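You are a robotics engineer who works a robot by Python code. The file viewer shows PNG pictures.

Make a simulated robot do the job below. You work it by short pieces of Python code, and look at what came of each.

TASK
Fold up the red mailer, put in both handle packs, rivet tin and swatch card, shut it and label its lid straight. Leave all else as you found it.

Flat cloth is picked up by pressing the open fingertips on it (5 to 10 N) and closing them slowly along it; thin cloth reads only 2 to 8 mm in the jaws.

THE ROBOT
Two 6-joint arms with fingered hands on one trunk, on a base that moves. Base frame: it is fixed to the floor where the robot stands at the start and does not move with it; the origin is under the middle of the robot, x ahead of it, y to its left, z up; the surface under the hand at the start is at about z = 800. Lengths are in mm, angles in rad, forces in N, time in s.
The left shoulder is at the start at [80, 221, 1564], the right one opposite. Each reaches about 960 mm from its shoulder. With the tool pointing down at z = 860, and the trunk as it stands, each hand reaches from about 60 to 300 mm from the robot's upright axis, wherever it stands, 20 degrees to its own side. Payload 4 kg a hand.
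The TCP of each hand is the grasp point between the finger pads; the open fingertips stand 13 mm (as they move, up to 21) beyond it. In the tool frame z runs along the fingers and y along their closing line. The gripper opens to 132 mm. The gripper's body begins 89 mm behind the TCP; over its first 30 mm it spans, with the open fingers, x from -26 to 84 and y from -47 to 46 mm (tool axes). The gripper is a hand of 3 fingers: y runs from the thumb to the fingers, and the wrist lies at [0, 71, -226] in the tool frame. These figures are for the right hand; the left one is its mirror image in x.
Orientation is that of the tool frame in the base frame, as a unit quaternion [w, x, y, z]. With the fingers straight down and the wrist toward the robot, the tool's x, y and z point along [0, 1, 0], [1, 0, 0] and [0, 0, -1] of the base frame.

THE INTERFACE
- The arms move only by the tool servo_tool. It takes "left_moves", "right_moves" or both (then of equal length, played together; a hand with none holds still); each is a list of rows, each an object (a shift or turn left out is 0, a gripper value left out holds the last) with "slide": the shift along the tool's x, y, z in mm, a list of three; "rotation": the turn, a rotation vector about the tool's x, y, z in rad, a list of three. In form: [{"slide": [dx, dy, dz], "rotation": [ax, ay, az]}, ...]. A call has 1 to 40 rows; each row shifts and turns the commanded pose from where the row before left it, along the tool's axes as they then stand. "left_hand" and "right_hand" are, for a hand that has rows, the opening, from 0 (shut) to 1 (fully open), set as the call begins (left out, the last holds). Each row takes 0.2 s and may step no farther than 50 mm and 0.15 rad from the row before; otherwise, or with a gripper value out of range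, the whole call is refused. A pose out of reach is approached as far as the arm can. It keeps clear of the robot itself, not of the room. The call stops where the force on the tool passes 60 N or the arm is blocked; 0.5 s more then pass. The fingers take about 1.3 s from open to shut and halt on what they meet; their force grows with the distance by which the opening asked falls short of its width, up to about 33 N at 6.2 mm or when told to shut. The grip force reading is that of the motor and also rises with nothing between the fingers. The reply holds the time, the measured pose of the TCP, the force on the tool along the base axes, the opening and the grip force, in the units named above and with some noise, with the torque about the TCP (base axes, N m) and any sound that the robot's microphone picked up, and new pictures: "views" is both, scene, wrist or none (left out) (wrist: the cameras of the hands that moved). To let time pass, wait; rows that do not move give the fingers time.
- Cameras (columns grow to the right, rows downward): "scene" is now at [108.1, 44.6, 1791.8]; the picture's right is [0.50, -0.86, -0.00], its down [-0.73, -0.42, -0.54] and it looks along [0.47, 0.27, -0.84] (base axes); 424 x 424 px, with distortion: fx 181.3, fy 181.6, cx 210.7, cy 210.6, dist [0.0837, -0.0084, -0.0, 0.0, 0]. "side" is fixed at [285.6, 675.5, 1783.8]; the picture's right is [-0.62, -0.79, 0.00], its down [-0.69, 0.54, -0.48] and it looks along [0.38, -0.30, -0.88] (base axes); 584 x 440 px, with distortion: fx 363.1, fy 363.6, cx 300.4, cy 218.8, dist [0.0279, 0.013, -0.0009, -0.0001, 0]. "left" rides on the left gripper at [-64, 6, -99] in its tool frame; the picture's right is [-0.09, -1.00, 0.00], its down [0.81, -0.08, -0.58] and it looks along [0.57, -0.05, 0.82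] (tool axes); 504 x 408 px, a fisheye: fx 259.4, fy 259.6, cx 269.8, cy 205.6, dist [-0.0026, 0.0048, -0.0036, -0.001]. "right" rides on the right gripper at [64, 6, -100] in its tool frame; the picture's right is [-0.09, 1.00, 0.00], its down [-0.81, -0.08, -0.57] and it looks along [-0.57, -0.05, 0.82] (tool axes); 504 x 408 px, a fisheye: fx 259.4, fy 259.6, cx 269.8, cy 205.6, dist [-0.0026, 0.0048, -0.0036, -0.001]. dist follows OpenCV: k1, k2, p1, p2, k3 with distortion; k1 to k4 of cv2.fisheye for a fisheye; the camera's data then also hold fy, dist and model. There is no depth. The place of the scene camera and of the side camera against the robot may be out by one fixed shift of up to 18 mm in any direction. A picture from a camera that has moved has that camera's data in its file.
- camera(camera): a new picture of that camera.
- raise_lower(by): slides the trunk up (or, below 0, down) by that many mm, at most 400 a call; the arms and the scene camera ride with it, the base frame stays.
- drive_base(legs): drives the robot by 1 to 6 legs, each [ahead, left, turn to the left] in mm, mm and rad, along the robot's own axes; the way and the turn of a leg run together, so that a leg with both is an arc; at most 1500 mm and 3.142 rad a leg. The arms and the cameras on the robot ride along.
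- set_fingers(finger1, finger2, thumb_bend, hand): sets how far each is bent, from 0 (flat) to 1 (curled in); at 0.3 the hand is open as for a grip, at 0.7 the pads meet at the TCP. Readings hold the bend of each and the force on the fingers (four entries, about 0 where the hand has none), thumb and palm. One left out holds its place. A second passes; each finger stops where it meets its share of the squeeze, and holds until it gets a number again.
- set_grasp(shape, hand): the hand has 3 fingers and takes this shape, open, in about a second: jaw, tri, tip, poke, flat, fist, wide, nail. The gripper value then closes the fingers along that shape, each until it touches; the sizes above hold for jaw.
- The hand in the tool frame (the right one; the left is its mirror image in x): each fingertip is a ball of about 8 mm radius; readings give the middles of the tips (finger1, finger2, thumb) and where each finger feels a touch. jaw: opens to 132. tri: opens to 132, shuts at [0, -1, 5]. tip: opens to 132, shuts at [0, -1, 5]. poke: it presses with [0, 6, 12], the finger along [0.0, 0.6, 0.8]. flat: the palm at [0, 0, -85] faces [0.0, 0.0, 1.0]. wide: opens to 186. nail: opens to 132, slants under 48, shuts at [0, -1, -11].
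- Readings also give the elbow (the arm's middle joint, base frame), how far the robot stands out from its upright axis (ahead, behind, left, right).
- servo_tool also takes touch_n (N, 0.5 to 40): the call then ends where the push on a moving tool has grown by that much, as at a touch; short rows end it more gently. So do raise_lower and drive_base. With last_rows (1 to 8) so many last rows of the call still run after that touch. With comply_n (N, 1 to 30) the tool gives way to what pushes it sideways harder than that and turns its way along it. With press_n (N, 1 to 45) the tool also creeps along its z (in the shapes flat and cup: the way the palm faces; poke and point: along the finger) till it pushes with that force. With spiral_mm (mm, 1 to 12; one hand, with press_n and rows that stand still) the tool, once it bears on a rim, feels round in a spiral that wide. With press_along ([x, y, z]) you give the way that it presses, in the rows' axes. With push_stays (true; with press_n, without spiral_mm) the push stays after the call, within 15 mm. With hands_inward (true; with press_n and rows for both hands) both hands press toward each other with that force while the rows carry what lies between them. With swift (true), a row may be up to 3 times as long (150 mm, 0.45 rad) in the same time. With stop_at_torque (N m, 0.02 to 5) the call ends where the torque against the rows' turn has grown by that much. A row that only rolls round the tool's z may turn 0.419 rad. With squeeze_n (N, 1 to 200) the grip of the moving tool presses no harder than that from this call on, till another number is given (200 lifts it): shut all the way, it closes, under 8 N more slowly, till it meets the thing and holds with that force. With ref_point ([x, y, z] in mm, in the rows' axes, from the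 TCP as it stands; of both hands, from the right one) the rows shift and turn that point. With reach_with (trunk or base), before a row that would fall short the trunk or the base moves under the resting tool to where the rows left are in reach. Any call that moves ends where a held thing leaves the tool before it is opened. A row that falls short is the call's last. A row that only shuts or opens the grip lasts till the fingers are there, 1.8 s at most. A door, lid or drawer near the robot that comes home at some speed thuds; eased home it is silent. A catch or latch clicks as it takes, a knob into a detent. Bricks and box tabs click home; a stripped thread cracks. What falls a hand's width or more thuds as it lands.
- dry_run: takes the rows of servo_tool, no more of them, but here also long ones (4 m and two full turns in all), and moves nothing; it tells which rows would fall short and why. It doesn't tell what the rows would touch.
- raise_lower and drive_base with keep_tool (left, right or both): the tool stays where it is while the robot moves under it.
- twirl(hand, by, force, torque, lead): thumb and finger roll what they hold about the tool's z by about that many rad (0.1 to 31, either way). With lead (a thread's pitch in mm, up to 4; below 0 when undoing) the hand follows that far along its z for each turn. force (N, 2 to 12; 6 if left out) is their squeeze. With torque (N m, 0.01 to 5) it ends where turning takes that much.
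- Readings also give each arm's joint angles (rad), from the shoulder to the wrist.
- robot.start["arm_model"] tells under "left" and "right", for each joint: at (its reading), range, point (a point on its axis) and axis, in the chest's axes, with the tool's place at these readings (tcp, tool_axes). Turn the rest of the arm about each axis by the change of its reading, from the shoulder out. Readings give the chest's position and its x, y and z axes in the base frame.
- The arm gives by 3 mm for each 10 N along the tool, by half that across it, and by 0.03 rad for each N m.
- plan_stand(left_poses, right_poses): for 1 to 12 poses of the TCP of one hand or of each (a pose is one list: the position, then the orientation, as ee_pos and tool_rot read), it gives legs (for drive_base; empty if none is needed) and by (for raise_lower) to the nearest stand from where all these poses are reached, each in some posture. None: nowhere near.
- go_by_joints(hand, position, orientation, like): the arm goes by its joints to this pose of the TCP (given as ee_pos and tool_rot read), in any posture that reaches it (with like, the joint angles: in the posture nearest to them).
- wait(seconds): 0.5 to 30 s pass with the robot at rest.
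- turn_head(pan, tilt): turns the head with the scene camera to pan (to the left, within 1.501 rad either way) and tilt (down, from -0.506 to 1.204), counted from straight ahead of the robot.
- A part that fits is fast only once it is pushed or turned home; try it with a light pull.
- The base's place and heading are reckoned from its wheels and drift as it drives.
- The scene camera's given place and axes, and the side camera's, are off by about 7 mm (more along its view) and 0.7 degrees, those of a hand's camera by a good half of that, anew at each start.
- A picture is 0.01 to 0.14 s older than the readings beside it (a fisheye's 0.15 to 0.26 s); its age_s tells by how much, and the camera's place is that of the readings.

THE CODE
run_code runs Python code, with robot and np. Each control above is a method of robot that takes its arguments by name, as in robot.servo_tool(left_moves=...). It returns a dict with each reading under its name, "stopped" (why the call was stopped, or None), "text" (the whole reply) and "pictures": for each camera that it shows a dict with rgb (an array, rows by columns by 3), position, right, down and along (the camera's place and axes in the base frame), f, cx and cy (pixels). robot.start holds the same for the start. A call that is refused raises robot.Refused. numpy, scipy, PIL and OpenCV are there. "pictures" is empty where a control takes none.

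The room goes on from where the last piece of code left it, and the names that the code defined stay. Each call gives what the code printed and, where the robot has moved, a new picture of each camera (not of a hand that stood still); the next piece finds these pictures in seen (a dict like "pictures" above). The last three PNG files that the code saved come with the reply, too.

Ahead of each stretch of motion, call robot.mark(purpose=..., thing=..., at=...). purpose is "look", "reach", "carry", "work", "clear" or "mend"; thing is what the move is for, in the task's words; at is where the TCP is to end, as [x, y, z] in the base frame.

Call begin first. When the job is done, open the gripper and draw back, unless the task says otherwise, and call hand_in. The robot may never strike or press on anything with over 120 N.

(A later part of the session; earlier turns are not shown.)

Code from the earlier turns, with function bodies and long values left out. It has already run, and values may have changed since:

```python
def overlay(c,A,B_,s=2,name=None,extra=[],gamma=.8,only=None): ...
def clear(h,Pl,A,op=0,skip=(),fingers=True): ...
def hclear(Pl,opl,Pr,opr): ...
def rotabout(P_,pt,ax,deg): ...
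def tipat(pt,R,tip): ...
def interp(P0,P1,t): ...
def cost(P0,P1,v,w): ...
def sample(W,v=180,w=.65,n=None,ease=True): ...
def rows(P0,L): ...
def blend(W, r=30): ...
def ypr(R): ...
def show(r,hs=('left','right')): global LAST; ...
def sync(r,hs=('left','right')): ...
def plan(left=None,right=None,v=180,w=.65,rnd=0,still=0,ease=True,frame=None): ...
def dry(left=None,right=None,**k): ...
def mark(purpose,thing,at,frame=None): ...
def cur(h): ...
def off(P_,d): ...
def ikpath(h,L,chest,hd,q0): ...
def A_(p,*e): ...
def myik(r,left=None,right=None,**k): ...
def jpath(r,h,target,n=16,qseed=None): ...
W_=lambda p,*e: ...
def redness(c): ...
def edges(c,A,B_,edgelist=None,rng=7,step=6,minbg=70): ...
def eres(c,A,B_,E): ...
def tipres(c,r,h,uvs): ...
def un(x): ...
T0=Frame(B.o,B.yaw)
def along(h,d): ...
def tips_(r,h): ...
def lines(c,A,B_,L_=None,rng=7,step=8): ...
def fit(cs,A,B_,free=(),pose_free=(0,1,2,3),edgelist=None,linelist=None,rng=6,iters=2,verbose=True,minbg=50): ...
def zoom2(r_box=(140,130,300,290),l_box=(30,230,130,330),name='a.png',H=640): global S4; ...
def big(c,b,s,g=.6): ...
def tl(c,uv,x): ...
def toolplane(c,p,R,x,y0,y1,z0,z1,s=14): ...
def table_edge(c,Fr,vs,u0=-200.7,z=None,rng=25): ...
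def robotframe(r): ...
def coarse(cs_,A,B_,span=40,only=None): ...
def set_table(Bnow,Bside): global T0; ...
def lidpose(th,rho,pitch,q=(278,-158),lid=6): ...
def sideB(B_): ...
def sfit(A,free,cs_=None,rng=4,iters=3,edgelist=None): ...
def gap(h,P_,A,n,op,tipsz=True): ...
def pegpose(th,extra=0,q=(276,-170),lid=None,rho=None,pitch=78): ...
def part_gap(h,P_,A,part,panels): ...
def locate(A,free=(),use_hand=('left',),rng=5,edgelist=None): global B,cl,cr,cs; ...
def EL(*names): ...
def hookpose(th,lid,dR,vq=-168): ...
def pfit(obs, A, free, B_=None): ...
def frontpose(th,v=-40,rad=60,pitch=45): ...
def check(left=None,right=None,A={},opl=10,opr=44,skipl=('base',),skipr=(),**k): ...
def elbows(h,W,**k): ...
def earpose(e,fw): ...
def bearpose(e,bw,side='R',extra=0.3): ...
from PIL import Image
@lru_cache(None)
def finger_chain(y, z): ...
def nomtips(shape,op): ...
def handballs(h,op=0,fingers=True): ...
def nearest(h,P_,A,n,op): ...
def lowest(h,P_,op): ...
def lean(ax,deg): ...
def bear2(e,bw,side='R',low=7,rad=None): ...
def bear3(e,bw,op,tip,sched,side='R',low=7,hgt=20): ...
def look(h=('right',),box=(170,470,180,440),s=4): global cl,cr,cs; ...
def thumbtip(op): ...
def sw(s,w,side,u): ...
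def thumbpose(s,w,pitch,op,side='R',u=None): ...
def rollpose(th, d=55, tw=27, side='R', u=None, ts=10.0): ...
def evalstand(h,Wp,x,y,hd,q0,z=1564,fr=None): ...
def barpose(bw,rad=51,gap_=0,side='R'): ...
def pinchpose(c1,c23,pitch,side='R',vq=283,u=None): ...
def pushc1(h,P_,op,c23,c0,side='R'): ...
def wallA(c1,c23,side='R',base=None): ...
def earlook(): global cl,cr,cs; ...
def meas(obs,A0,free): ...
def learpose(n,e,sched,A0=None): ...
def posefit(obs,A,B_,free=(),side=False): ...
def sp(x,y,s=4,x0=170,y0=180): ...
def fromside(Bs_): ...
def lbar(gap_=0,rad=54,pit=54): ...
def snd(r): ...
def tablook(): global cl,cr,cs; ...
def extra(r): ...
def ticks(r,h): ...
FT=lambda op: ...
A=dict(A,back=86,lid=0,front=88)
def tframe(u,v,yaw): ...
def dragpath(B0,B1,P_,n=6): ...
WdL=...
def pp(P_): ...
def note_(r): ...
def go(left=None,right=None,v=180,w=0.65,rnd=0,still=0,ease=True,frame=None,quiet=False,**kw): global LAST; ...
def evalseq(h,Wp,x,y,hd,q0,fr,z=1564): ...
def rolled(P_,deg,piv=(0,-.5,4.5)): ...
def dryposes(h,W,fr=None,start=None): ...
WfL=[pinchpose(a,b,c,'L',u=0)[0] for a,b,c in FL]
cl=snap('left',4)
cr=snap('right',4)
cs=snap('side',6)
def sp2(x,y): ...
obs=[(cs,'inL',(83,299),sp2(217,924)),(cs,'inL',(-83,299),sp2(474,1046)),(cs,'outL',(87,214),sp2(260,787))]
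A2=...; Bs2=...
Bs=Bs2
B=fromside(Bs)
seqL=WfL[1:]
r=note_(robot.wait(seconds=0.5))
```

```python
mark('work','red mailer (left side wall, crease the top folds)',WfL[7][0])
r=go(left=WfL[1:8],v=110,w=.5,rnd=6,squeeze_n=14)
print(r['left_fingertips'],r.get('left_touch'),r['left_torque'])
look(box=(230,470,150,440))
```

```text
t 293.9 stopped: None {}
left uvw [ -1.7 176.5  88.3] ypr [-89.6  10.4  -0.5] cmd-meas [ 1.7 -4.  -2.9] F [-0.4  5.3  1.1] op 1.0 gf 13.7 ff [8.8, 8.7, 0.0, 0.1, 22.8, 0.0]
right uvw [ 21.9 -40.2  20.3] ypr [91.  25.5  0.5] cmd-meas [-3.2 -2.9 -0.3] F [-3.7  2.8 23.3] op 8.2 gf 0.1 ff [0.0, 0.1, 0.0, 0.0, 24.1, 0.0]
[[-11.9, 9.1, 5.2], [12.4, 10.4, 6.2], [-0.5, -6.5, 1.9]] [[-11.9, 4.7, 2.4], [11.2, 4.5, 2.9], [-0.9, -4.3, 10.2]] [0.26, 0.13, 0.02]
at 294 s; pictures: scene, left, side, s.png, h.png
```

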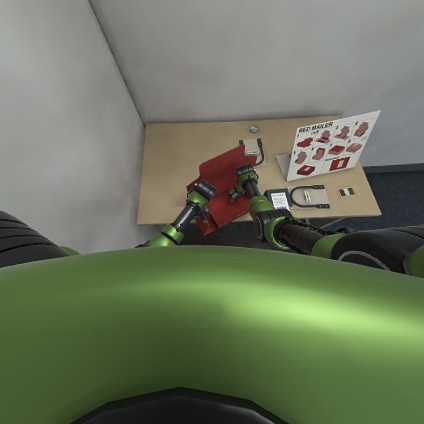

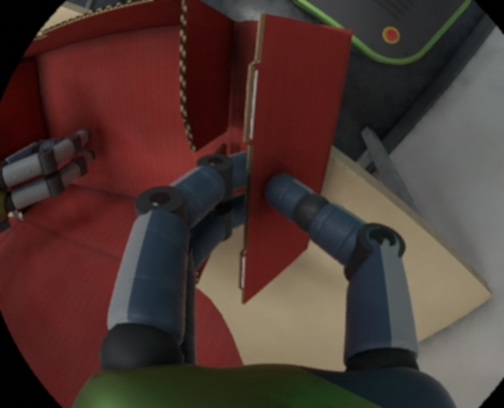

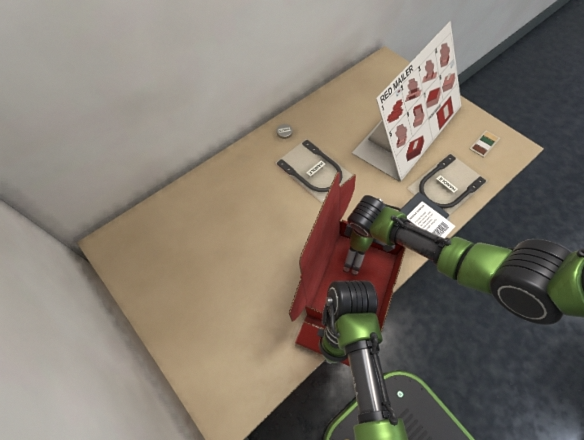

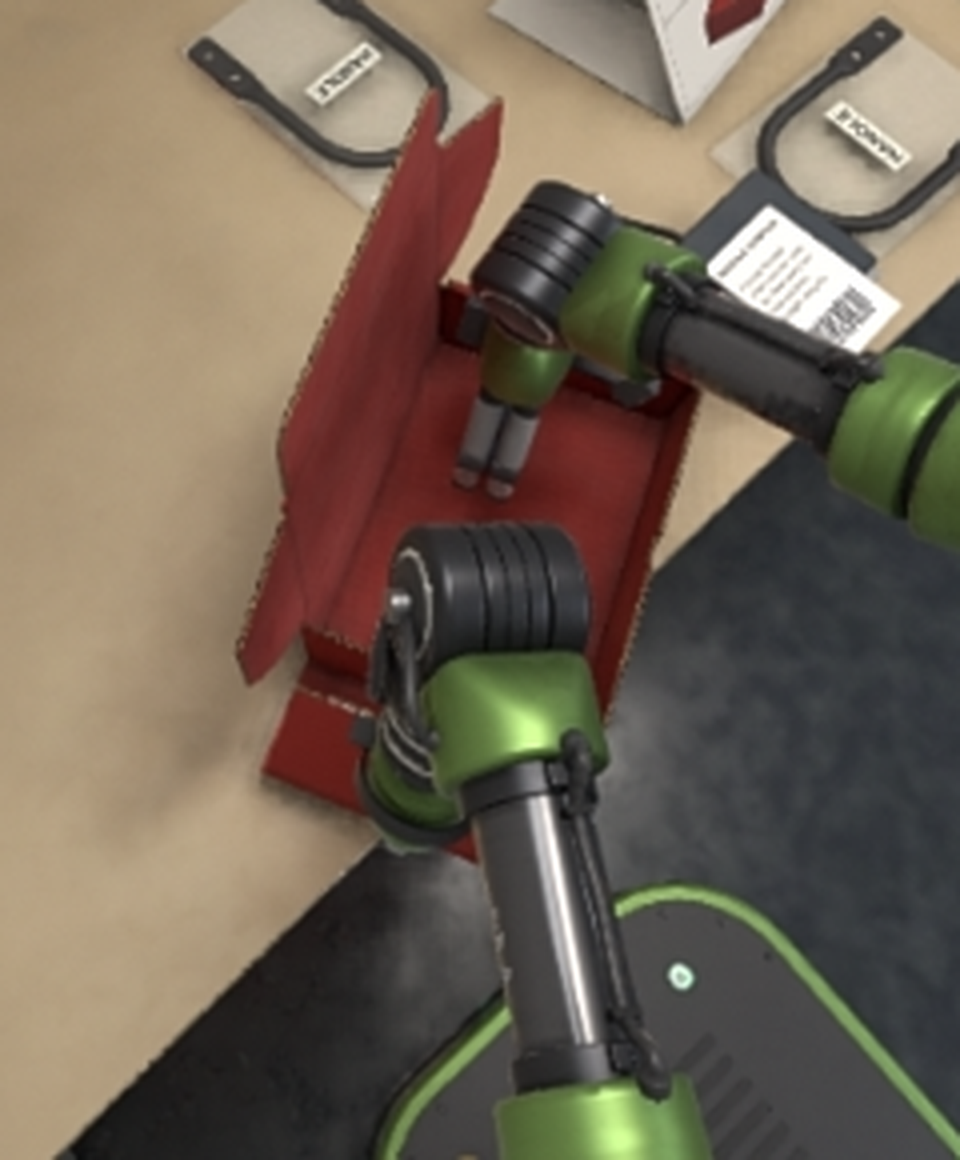

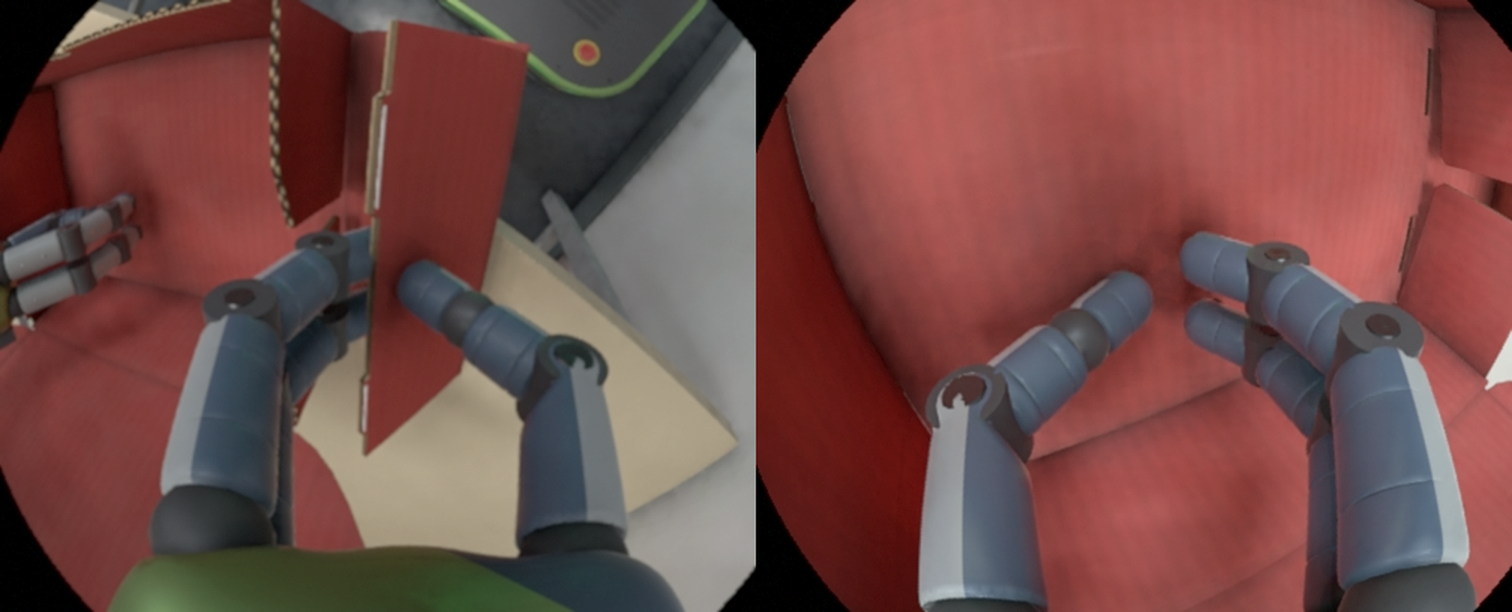

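```python
mark('work','red mailer (left side wall, crease its foot)',WfL[-1][0])
r=go(left=WfL[8:],v=80,w=.5,rnd=6,squeeze_n=11)
print(r['left_fingertips'],r.get('left_touch'),r['left_torque'])
look(box=(230,470,150,440))
A2=wallA(56,58,'L'); overlay(cl,A2,B,2,'o2.png')
```

```text
t 295.5 stopped: None {}
left uvw [ -1.9 148.5 141.6] ypr [-89.8  19.5  -0.5] cmd-meas [ 1.9 -2.1 -3.2] F [-2.2  2.8  0.9] op 0.6 gf 10.5 ff [8.4, 8.4, 0.0, 0.0, 19.5, 0.1]
right uvw [ 22.1 -40.4  20.3] ypr [91.  25.4  0.3] cmd-meas [-3.3 -2.7 -0.3] F [-2.1  4.2 23.2] op 8.2 gf 0.0 ff [0.0, 0.1, 0.0, 0.1, 23.5, 0.0]
[[-11.9, 9.1, 5.2], [12.3, 8.9, 6.3], [-0.5, -6.5, 1.9]] [[-12.0, 4.4, 2.9], [11.4, 4.7, 3.2], [1.0, -3.8, 8.8]] [0.16, 0.1, 0.02]
at 296 s; pictures: scene, left, side, s.png, h.png, o2.png
```

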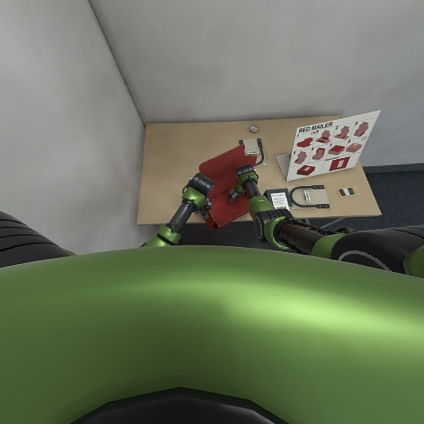

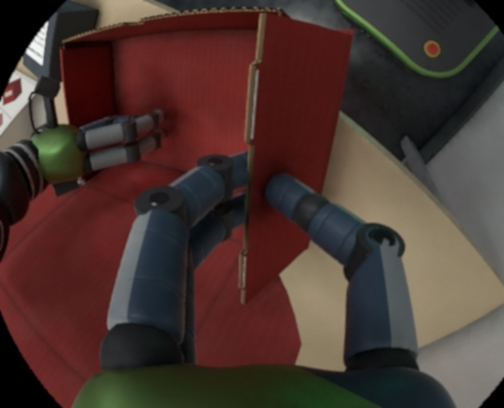

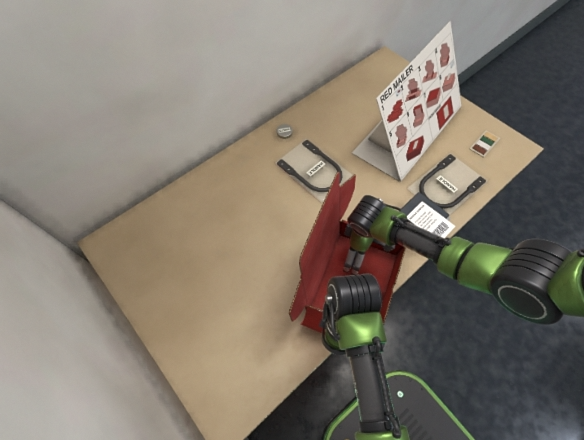

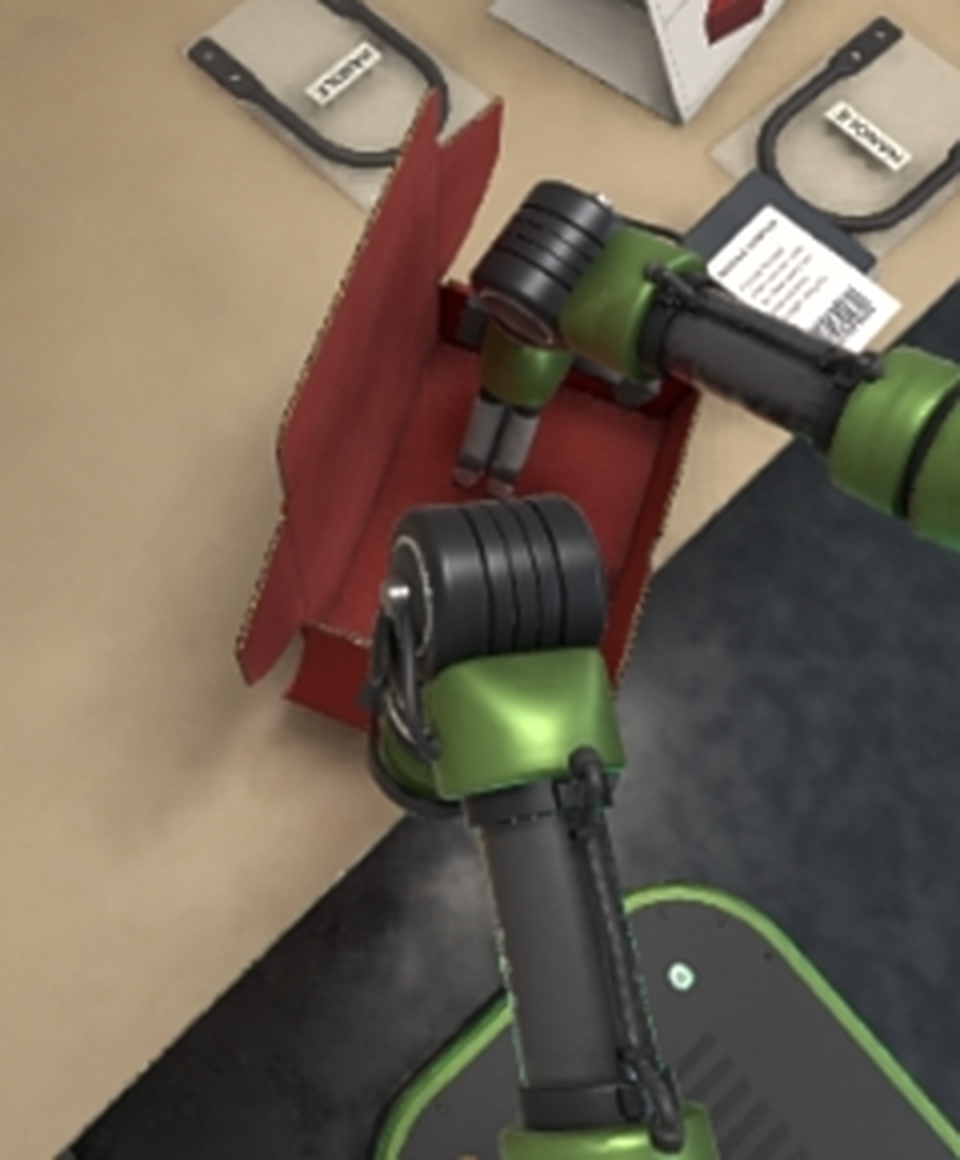

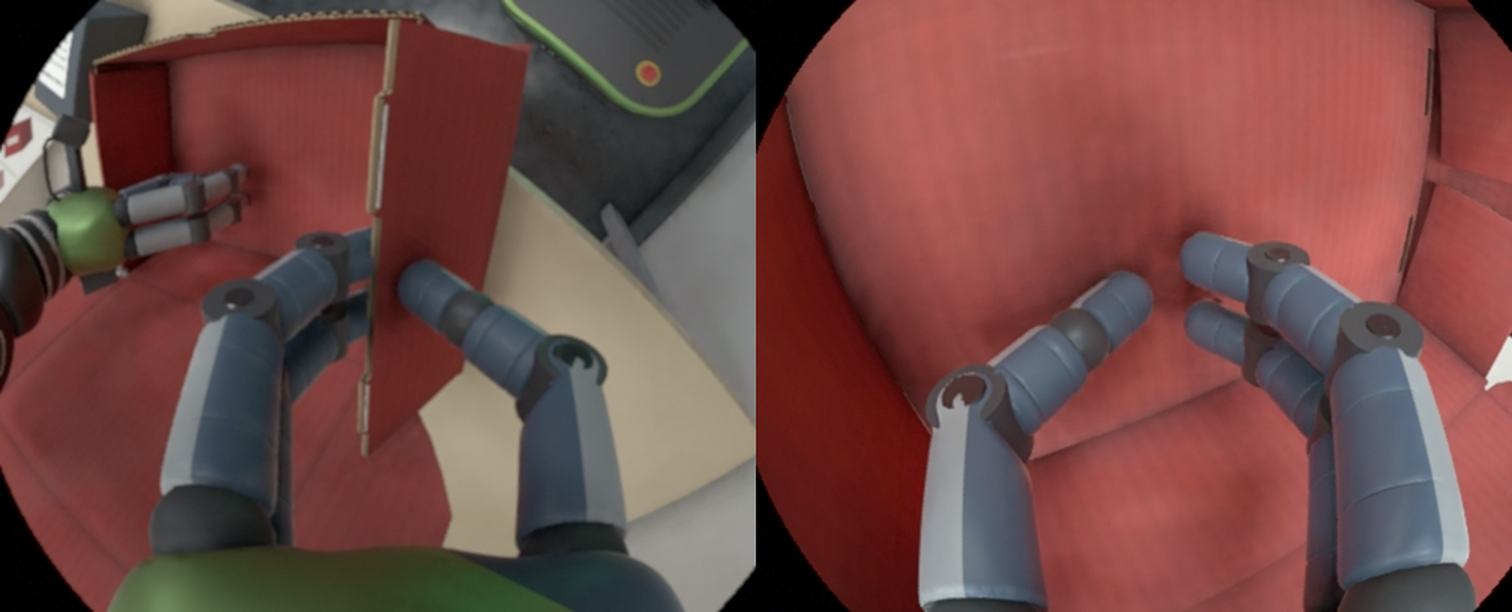

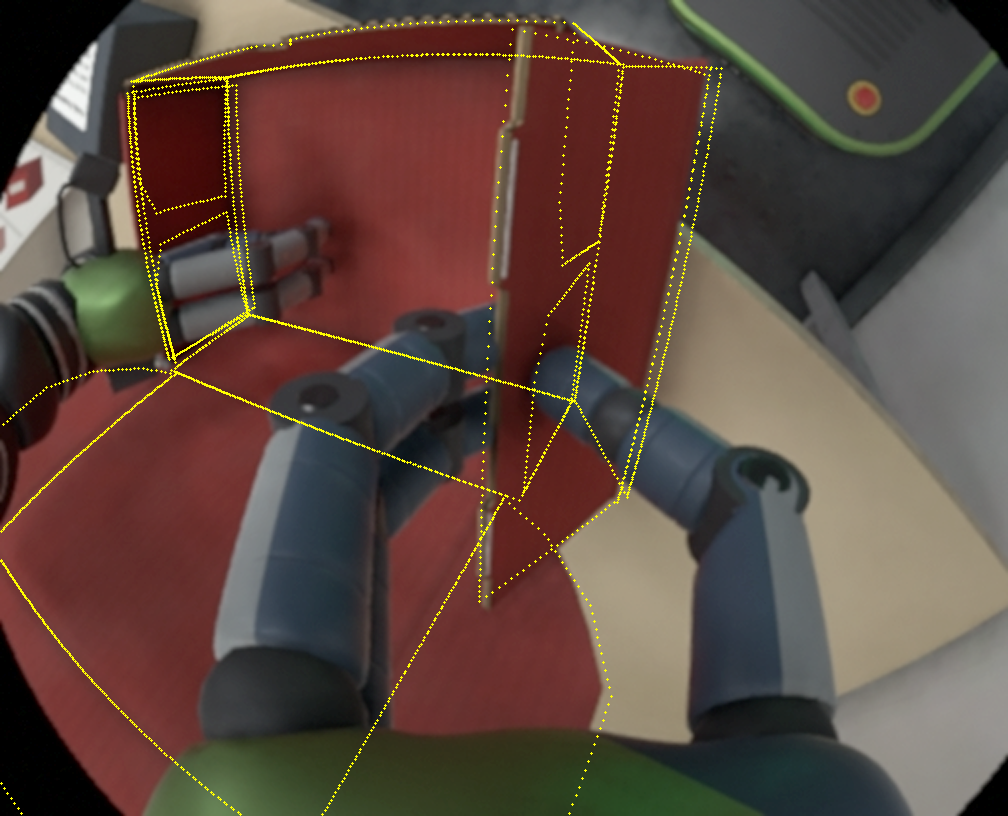

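```python
def refit(free=('back','lid','dR','front'),edges=('tuck','dL','dR','lid','back','front'),A_=None,upd=True):
    global Bs,B
    A2,Bs2=fit([cs],A_ or A,Bs,free,pose_free=(0,1,3),rng=3,linelist=[],iters=3,edgelist=EL(*edges))
    print('shift',Bs.l(Bs2.o).round(1),round(Bs2.yaw-Bs.yaw,2))
    if upd:
        Bs=Bs2; B=fromside(Bs); A.update({k:round(float(A2[k]),1) for k in free})
    return A2,Bs2
A2,Bs2=refit(free=('dR',),A_=wallA(56,58,'L'),upd=False)
Ar,Br=fit([cr],wallA(56,58,'L'),B,(),pose_free=(0,1,3),rng=6,linelist=[],iters=3,edgelist=EL('efL','ebL','back','front'))
overlay(cr,A,B,2,'o3.png')
for P_ in WdL: print(pushc1('left',P_,132,55,27,'L'),hclear(P_,132,cur('right'),8),clear('left',P_,A,132,skip=('inL','outL','strL'))[0],round(T0.l(B.w(P_[0]+P_[1]@np.array([0,71,-226.])))[1]))
print(dry(left=WdL,rnd=10))
```

```text
fit [(145, 0.15)] d [ 2.2 -4.6  0. ] dyaw 0.20 {'dR': 16.7}
shift [ 2.2 -4.6  0. ] 0.2
fit [(0, 0)] d [0. 0. 0.] dyaw 0.00 {}
(27, None, None) (127, 'f1d', 'wrist') (70, 'cam', 'dL') 44
(27, None, None) (146, 'f1d', 'wrist') (82, 'f1m', 'dL') 116
(27, None, None) (174, 'f1d', 'wrist') (81, 'f1m', 'dL') 171
(27, None, None) (196, 'f1d', 'f1p') (80, 'f1m', 'dL') 208
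(27, None, None) (190, 'f1d', 'f1p') (63, 'thd', 'efL') 215
(np.float64(35.0), 'out', 'thm') (165, 'f1d', 'f1p') (37, 'thd', 'efL') 185
(np.float64(62.0), 'out', 'thd') (134, 'f1d', 'wrist') (16, 'thd', 'efL') 149
(np.float64(89.0), 'out', 'thd') (109, 'f1d', 'wrist') (2, 'thd', 'efL') 117
every row is in reach
left fingertips at the last pose, as now bent (base frame): [[382.0, 428.0, 914.0], [403.0, 440.0, 913.0], [388.0, 443.0, 902.0]]
at 296 s; pictures: scene, side, o3.png
```

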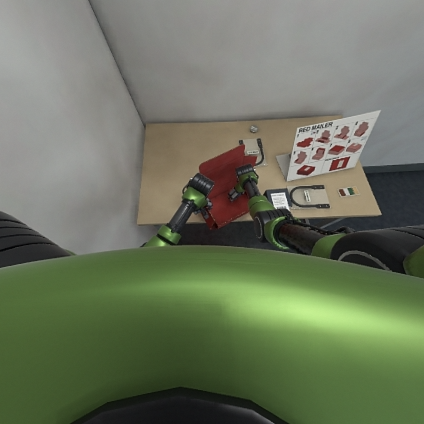

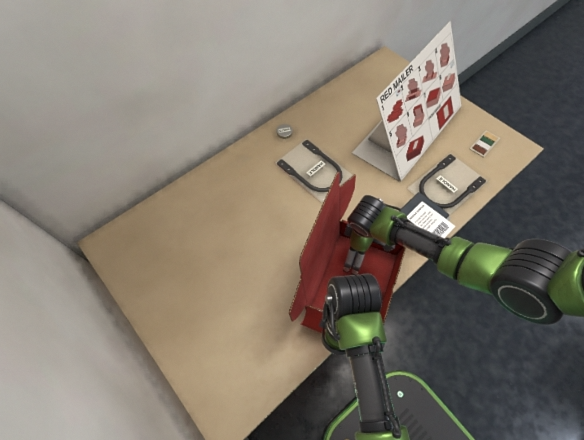

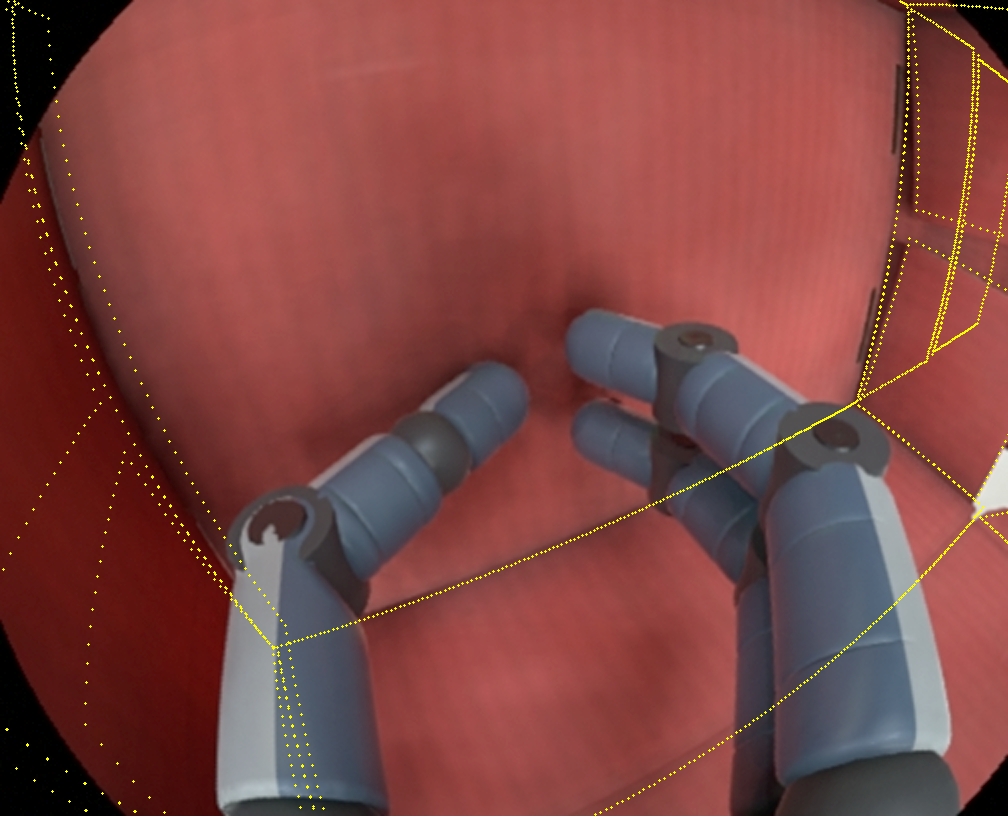

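```python
Bs=Bs2; B=fromside(Bs)
TDL=[(102,112,26),(102,88,43),(104,60,56),(96,30,67),(74,17,73),(48,21,72),(26,30,69),(10,36,64)]
WdL=[thumbpose(s,w,p,132,'L',0) for s,w,p in TDL]
print([lowest('left',P_,132) for P_ in WdL]); print([pushc1('left',P_,132,55,27,'L') for P_ in WdL])
print([clear('left',P_,A,132,skip=('inL','outL','strL','efL','ebL'))[0] for P_ in WdL])
t=dry(left=WdL,rnd=10); assert 'every row' in t,t
mark('work','red mailer (left side wall, raise it)',WdL[-1][0])
r=go(left=WdL,v=110,w=.55,rnd=10,left_hand=1.0)
print(r['left_fingertips'],r.get('left_touch'),r['left_torque'])
look(box=(230,470,150,440))
```

```text
[(103.6, 'thd'), (79.6, 'thd'), (51.7, 'thd'), (21.8, 'thd'), (8.9, 'thd'), (12.8, 'thd'), (21.8, 'thd'), (27.8, 'thd')]
[(27, None, None), (27, None, None), (27, None, None), (27, None, None), (27, None, None), (np.float64(37.0), 'out', 'thm'), (np.float64(62.0), 'out', 'thd'), (np.float64(89.0), 'out', 'thd')]
[(70, 'cam', 'dL'), (82, 'f1m', 'dL'), (81, 'f1m', 'dL'), (80, 'f1m', 'dL'), (66, 'thd', 'base'), (42, 'thd', 'base'), (29, 'thd', 'base'), (26, 'thd', 'base')]
t 298.7 stopped: None {}
left uvw [ -0.5 112.8 106.5] ypr [-87.9  63.8  -2. ] cmd-meas [ 0.5 -1.6 -1.4] F [-0.2  3.   0.1] op 132.0 gf 0.1 ff [0.0, 0.1, 0.0, 0.1, 3.4, 0.0]
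right uvw [ 19.8 -36.1  20.2] ypr [90.8 25.3  0.4] cmd-meas [-3.4 -2.6 -0.2] F [-3.1  2.6 23.8] op 8.0 gf 0.1 ff [0.0, 0.1, 0.0, 0.0, 23.3, 0.0]
[[-12.1, 73.9, 6.0], [11.3, 73.7, 5.9], [0.4, -77.1, 3.1]] [None, None, [0.4, -72.3, 10.0]] [0.17, 0.13, 0.01]
at 299 s; pictures: scene, left, side, s.png, h.png
```

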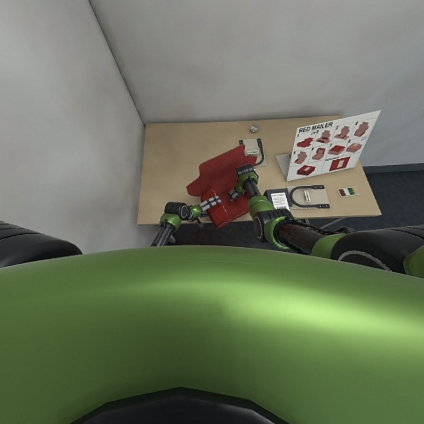

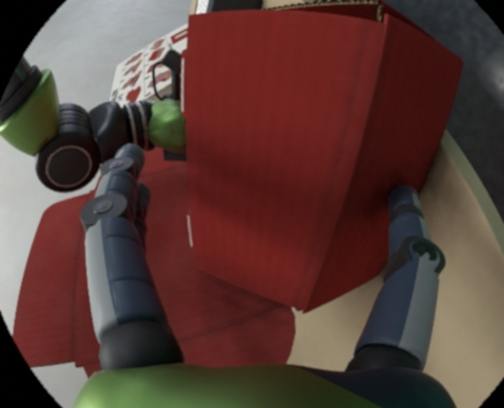

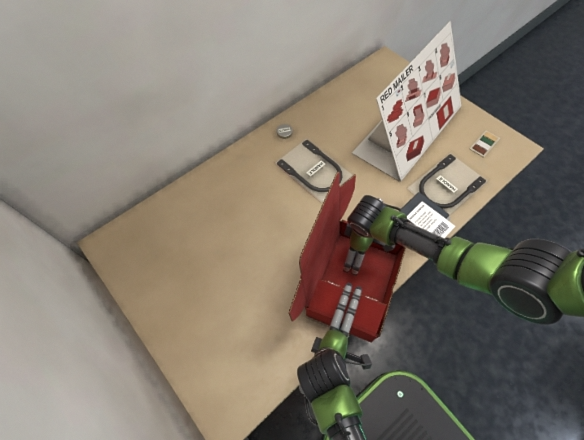

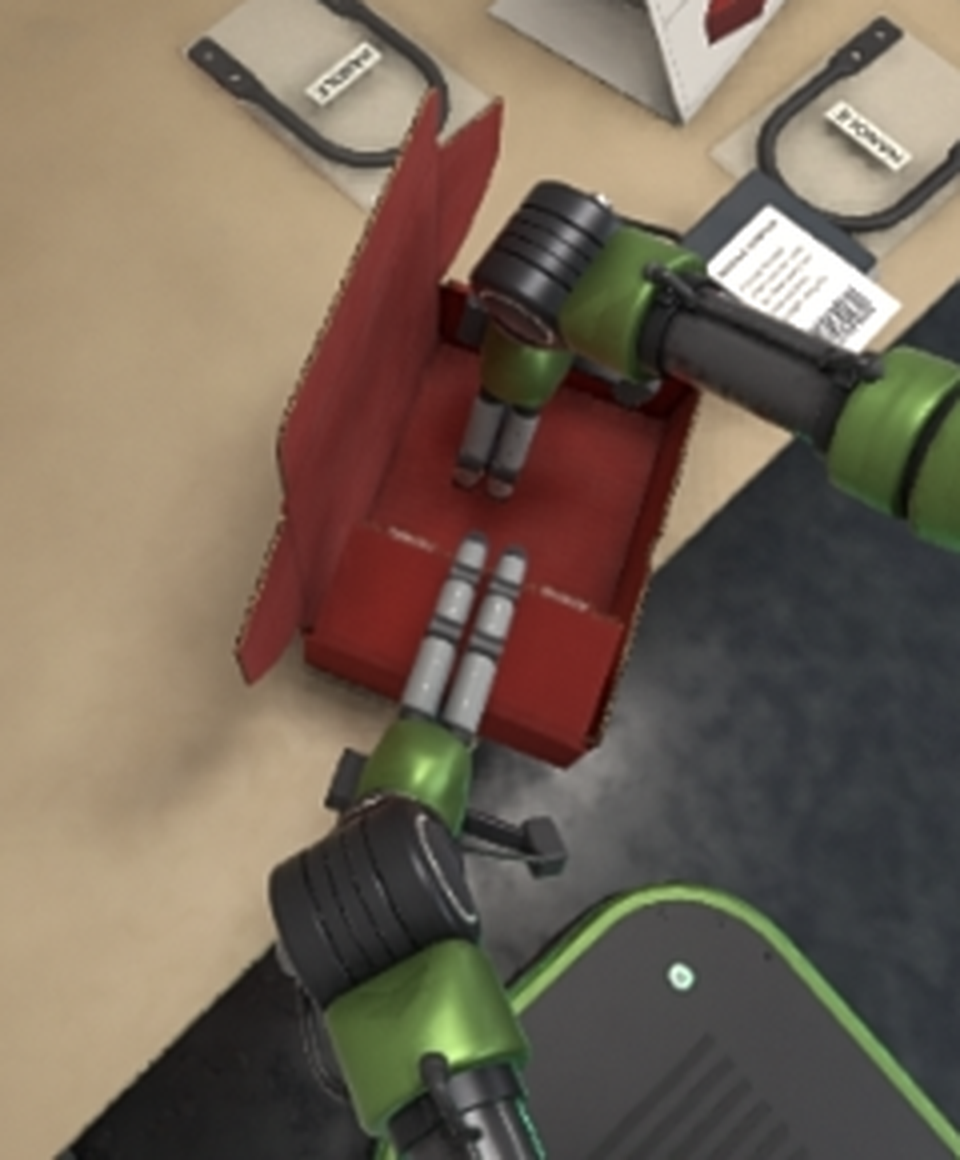

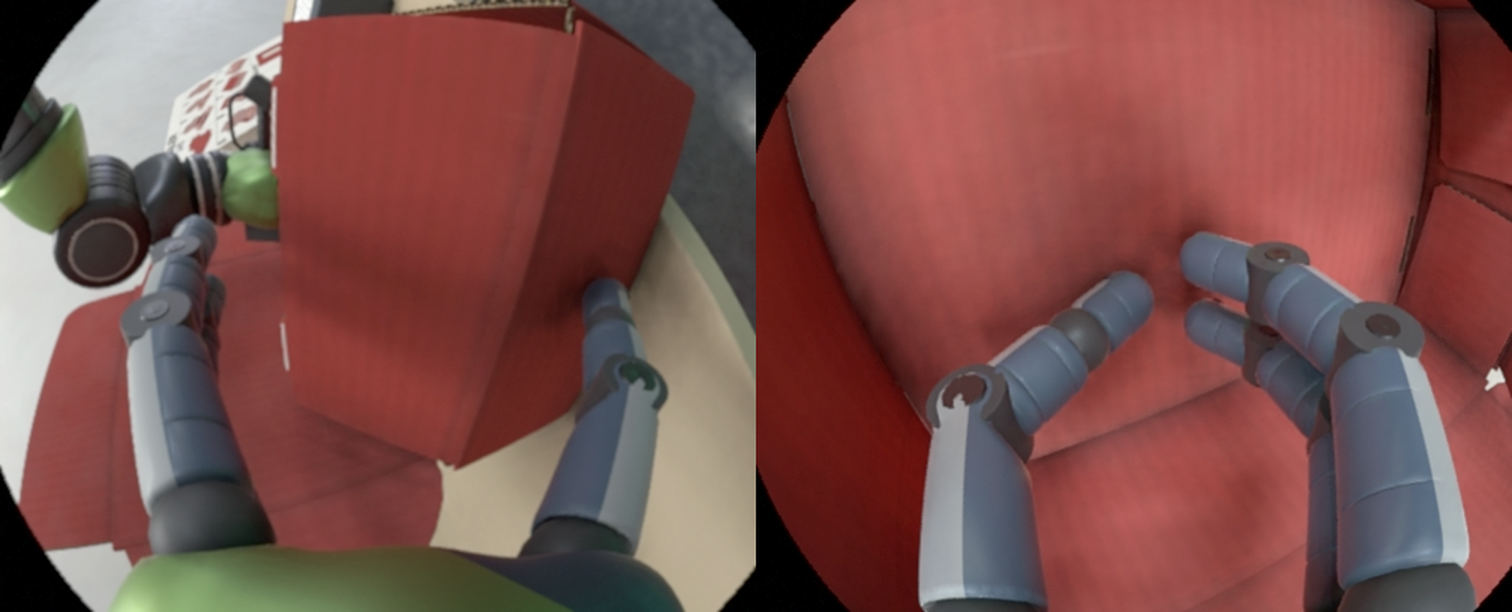

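```python
A2=wallA(88,55,'L'); A2['strL']=28; A2['inL']=27
def hp(x,y): return ((x+.5)/1.5-.5,(y+.5)/1.5-.5)
obs=[(cl,'inL',(-83,299),hp(284,22)),(cl,'inL',(83,299),hp(295,403)),(cl,'outL',(-89,210),hp(579,27)),(cl,'outL',(89,210),hp(457,466)),(cl,'outL',(-89,130.5),hp(694,92))]
A3,B3=posefit(obs,A2,B,free=('outL','strL','inL')); print(B.l(B3.o),B3.yaw-B.yaw)
A4,Bs4=fit([cs],A3,Bs,('outL','inL','front','back'),pose_free=(0,1,3),rng=3,linelist=[],iters=3,edgelist=EL('tuck','dL','dR','lid','back','front','outL','inL'))
overlay(cl,A3,B,2,'o2.png'); overlay(cr,A3,B,2,'o3.png')
```

```text
res [-0.4 -0.2  0.7 -0.1  0.1 -0.7 -1.9  1.2 -0.2  0.4] {'outL': 88.3, 'strL': -17.6, 'inL': 69.7}
[-0.3  2.2  0. ] -0.2539547505971349
fit [(167, 0.29)] d [-4.2  1.1  0. ] dyaw -0.14 {'outL': 101.6, 'inL': 48.4, 'front': 89.9, 'back': 84.7}
at 299 s; pictures: o2.png, o3.png
```

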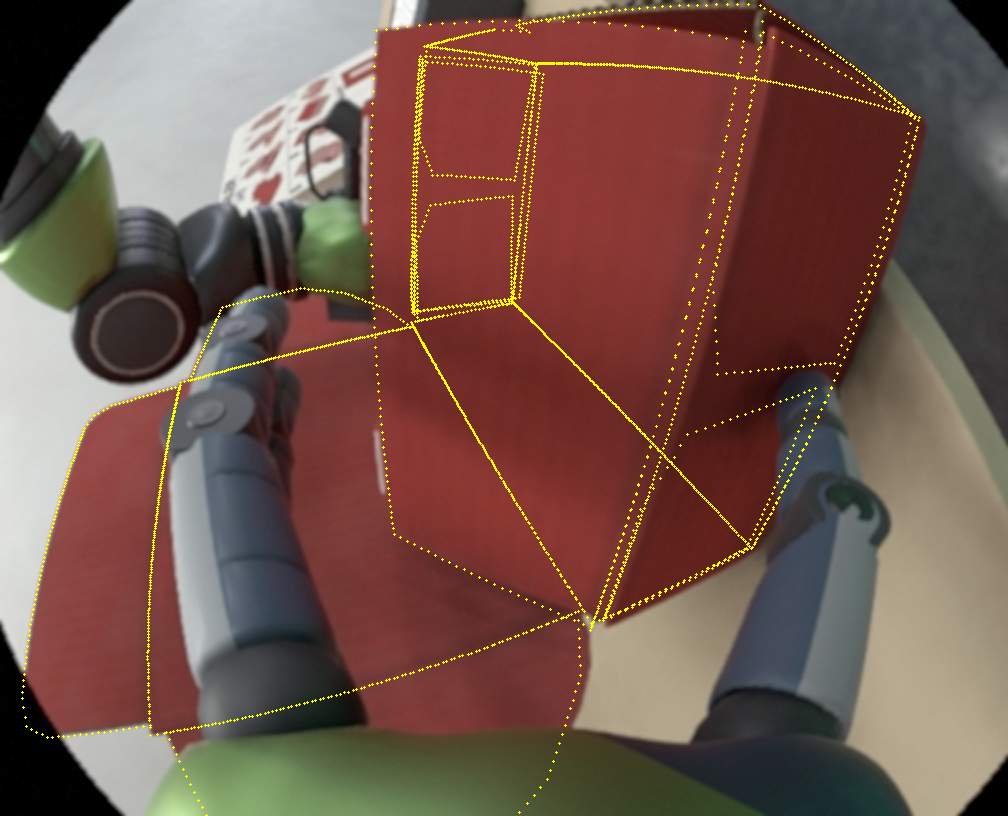

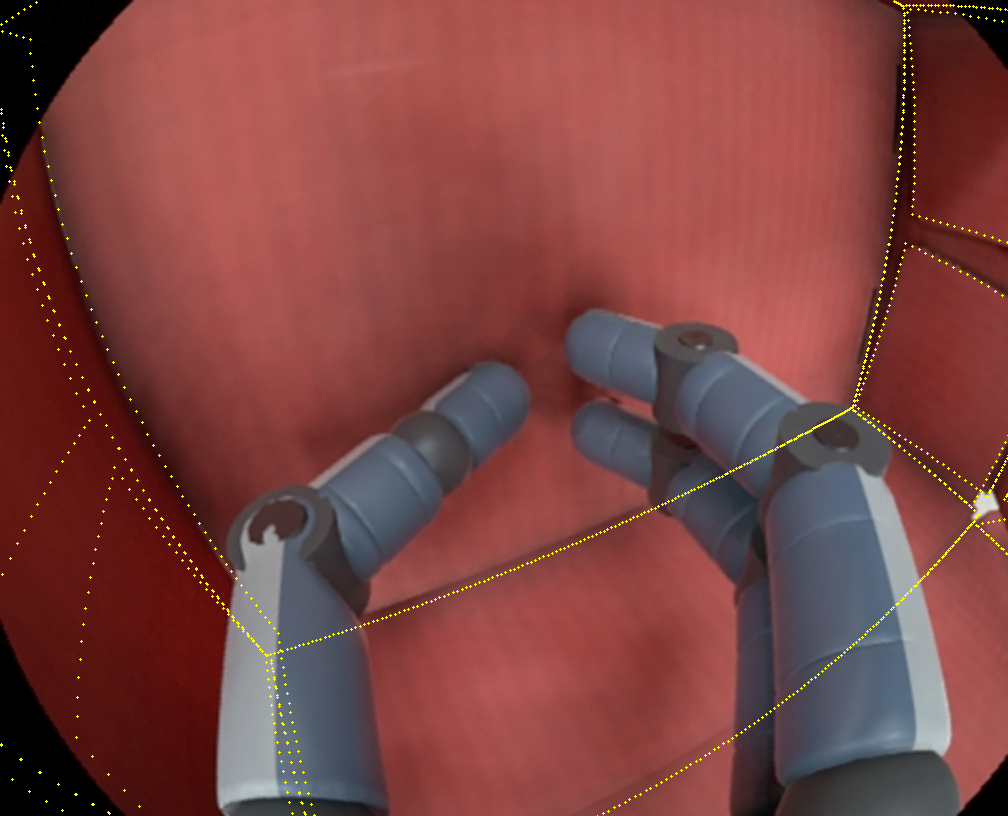

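```python
rl=[rollpose(th,side='L',u=0) for th in (140,165,190)]
print([(pp(P_),round(o)) for P_,o,_ in rl])
mark('work','red mailer (left inner wall, roll it over the ears)',rl[-1][0][0])
for P_,o,_ in rl:
    r=go(left=[P_],v=120,w=.7,ease=False,left_hand=o/132,squeeze_n=20,quiet=True)
    show(r,('left',))
    if r['stopped']: break
print(r['left_fingertips'],r.get('left_touch'),r['left_torque'])
look(box=(230,470,150,440))
Image.fromarray((255*(cr['rgb'][0:300,380:504]/255.)**.5).astype(np.uint8)).resize((496,1200),Image.BICUBIC).save('z3.png')
```

```text
[(([0.0, 117.9, 80.3], 'y', [0.0, -0.45, 0.89], 'z', [0.0, -0.89, -0.45]), 98), (([0.0, 109.1, 70.0], 'y', [0.0, -0.65, 0.76], 'z', [0.0, -0.76, -0.65]), 88), (([0.0, 105.5, 57.7], 'y', [0.0, -0.81, 0.59], 'z', [0.0, -0.59, -0.81]), 75)]
t 300.2 stopped: None {}
left uvw [ -3.1 121.6  81.1] ypr [-88.3  62.8  -1.8] cmd-meas [ 3.1 -3.7 -0.8] F [-0.   7.3 -0.6] op 80.3 gf 11.9 ff [0.3, 0.3, 0.1, 0.0, 6.9, 0.1]
t 301.3 stopped: None {}
left uvw [ -1.2 111.3  71.6] ypr [-88.9  49.7  -1.3] cmd-meas [ 1.2 -2.2 -1.7] F [-0.4  0.8  1.3] op 88.0 gf 0.0 ff [0.6, 0.4, 0.0, 0.0, 0.0, 0.0]
t 302.4 stopped: None {}
left uvw [ -1.7 106.5  58.9] ypr [-89.1  36.2  -1. ] cmd-meas [ 1.7 -1.  -1.3] F [-0.   2.   0.7] op 70.2 gf 4.8 ff [0.8, 0.9, 0.0, 0.0, 3.0, 0.1]
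[[-12.2, 44.1, 5.6], [12.0, 44.8, 4.7], [0.1, -42.9, 4.3]] [[-10.6, 40.2, 10.0], [11.5, 39.9, 10.4], [0.0, -36.9, 8.4]] [0.03, 0.01, 0.01]
at 303 s; pictures: scene, left, side, s.png, h.png, z3.png
```

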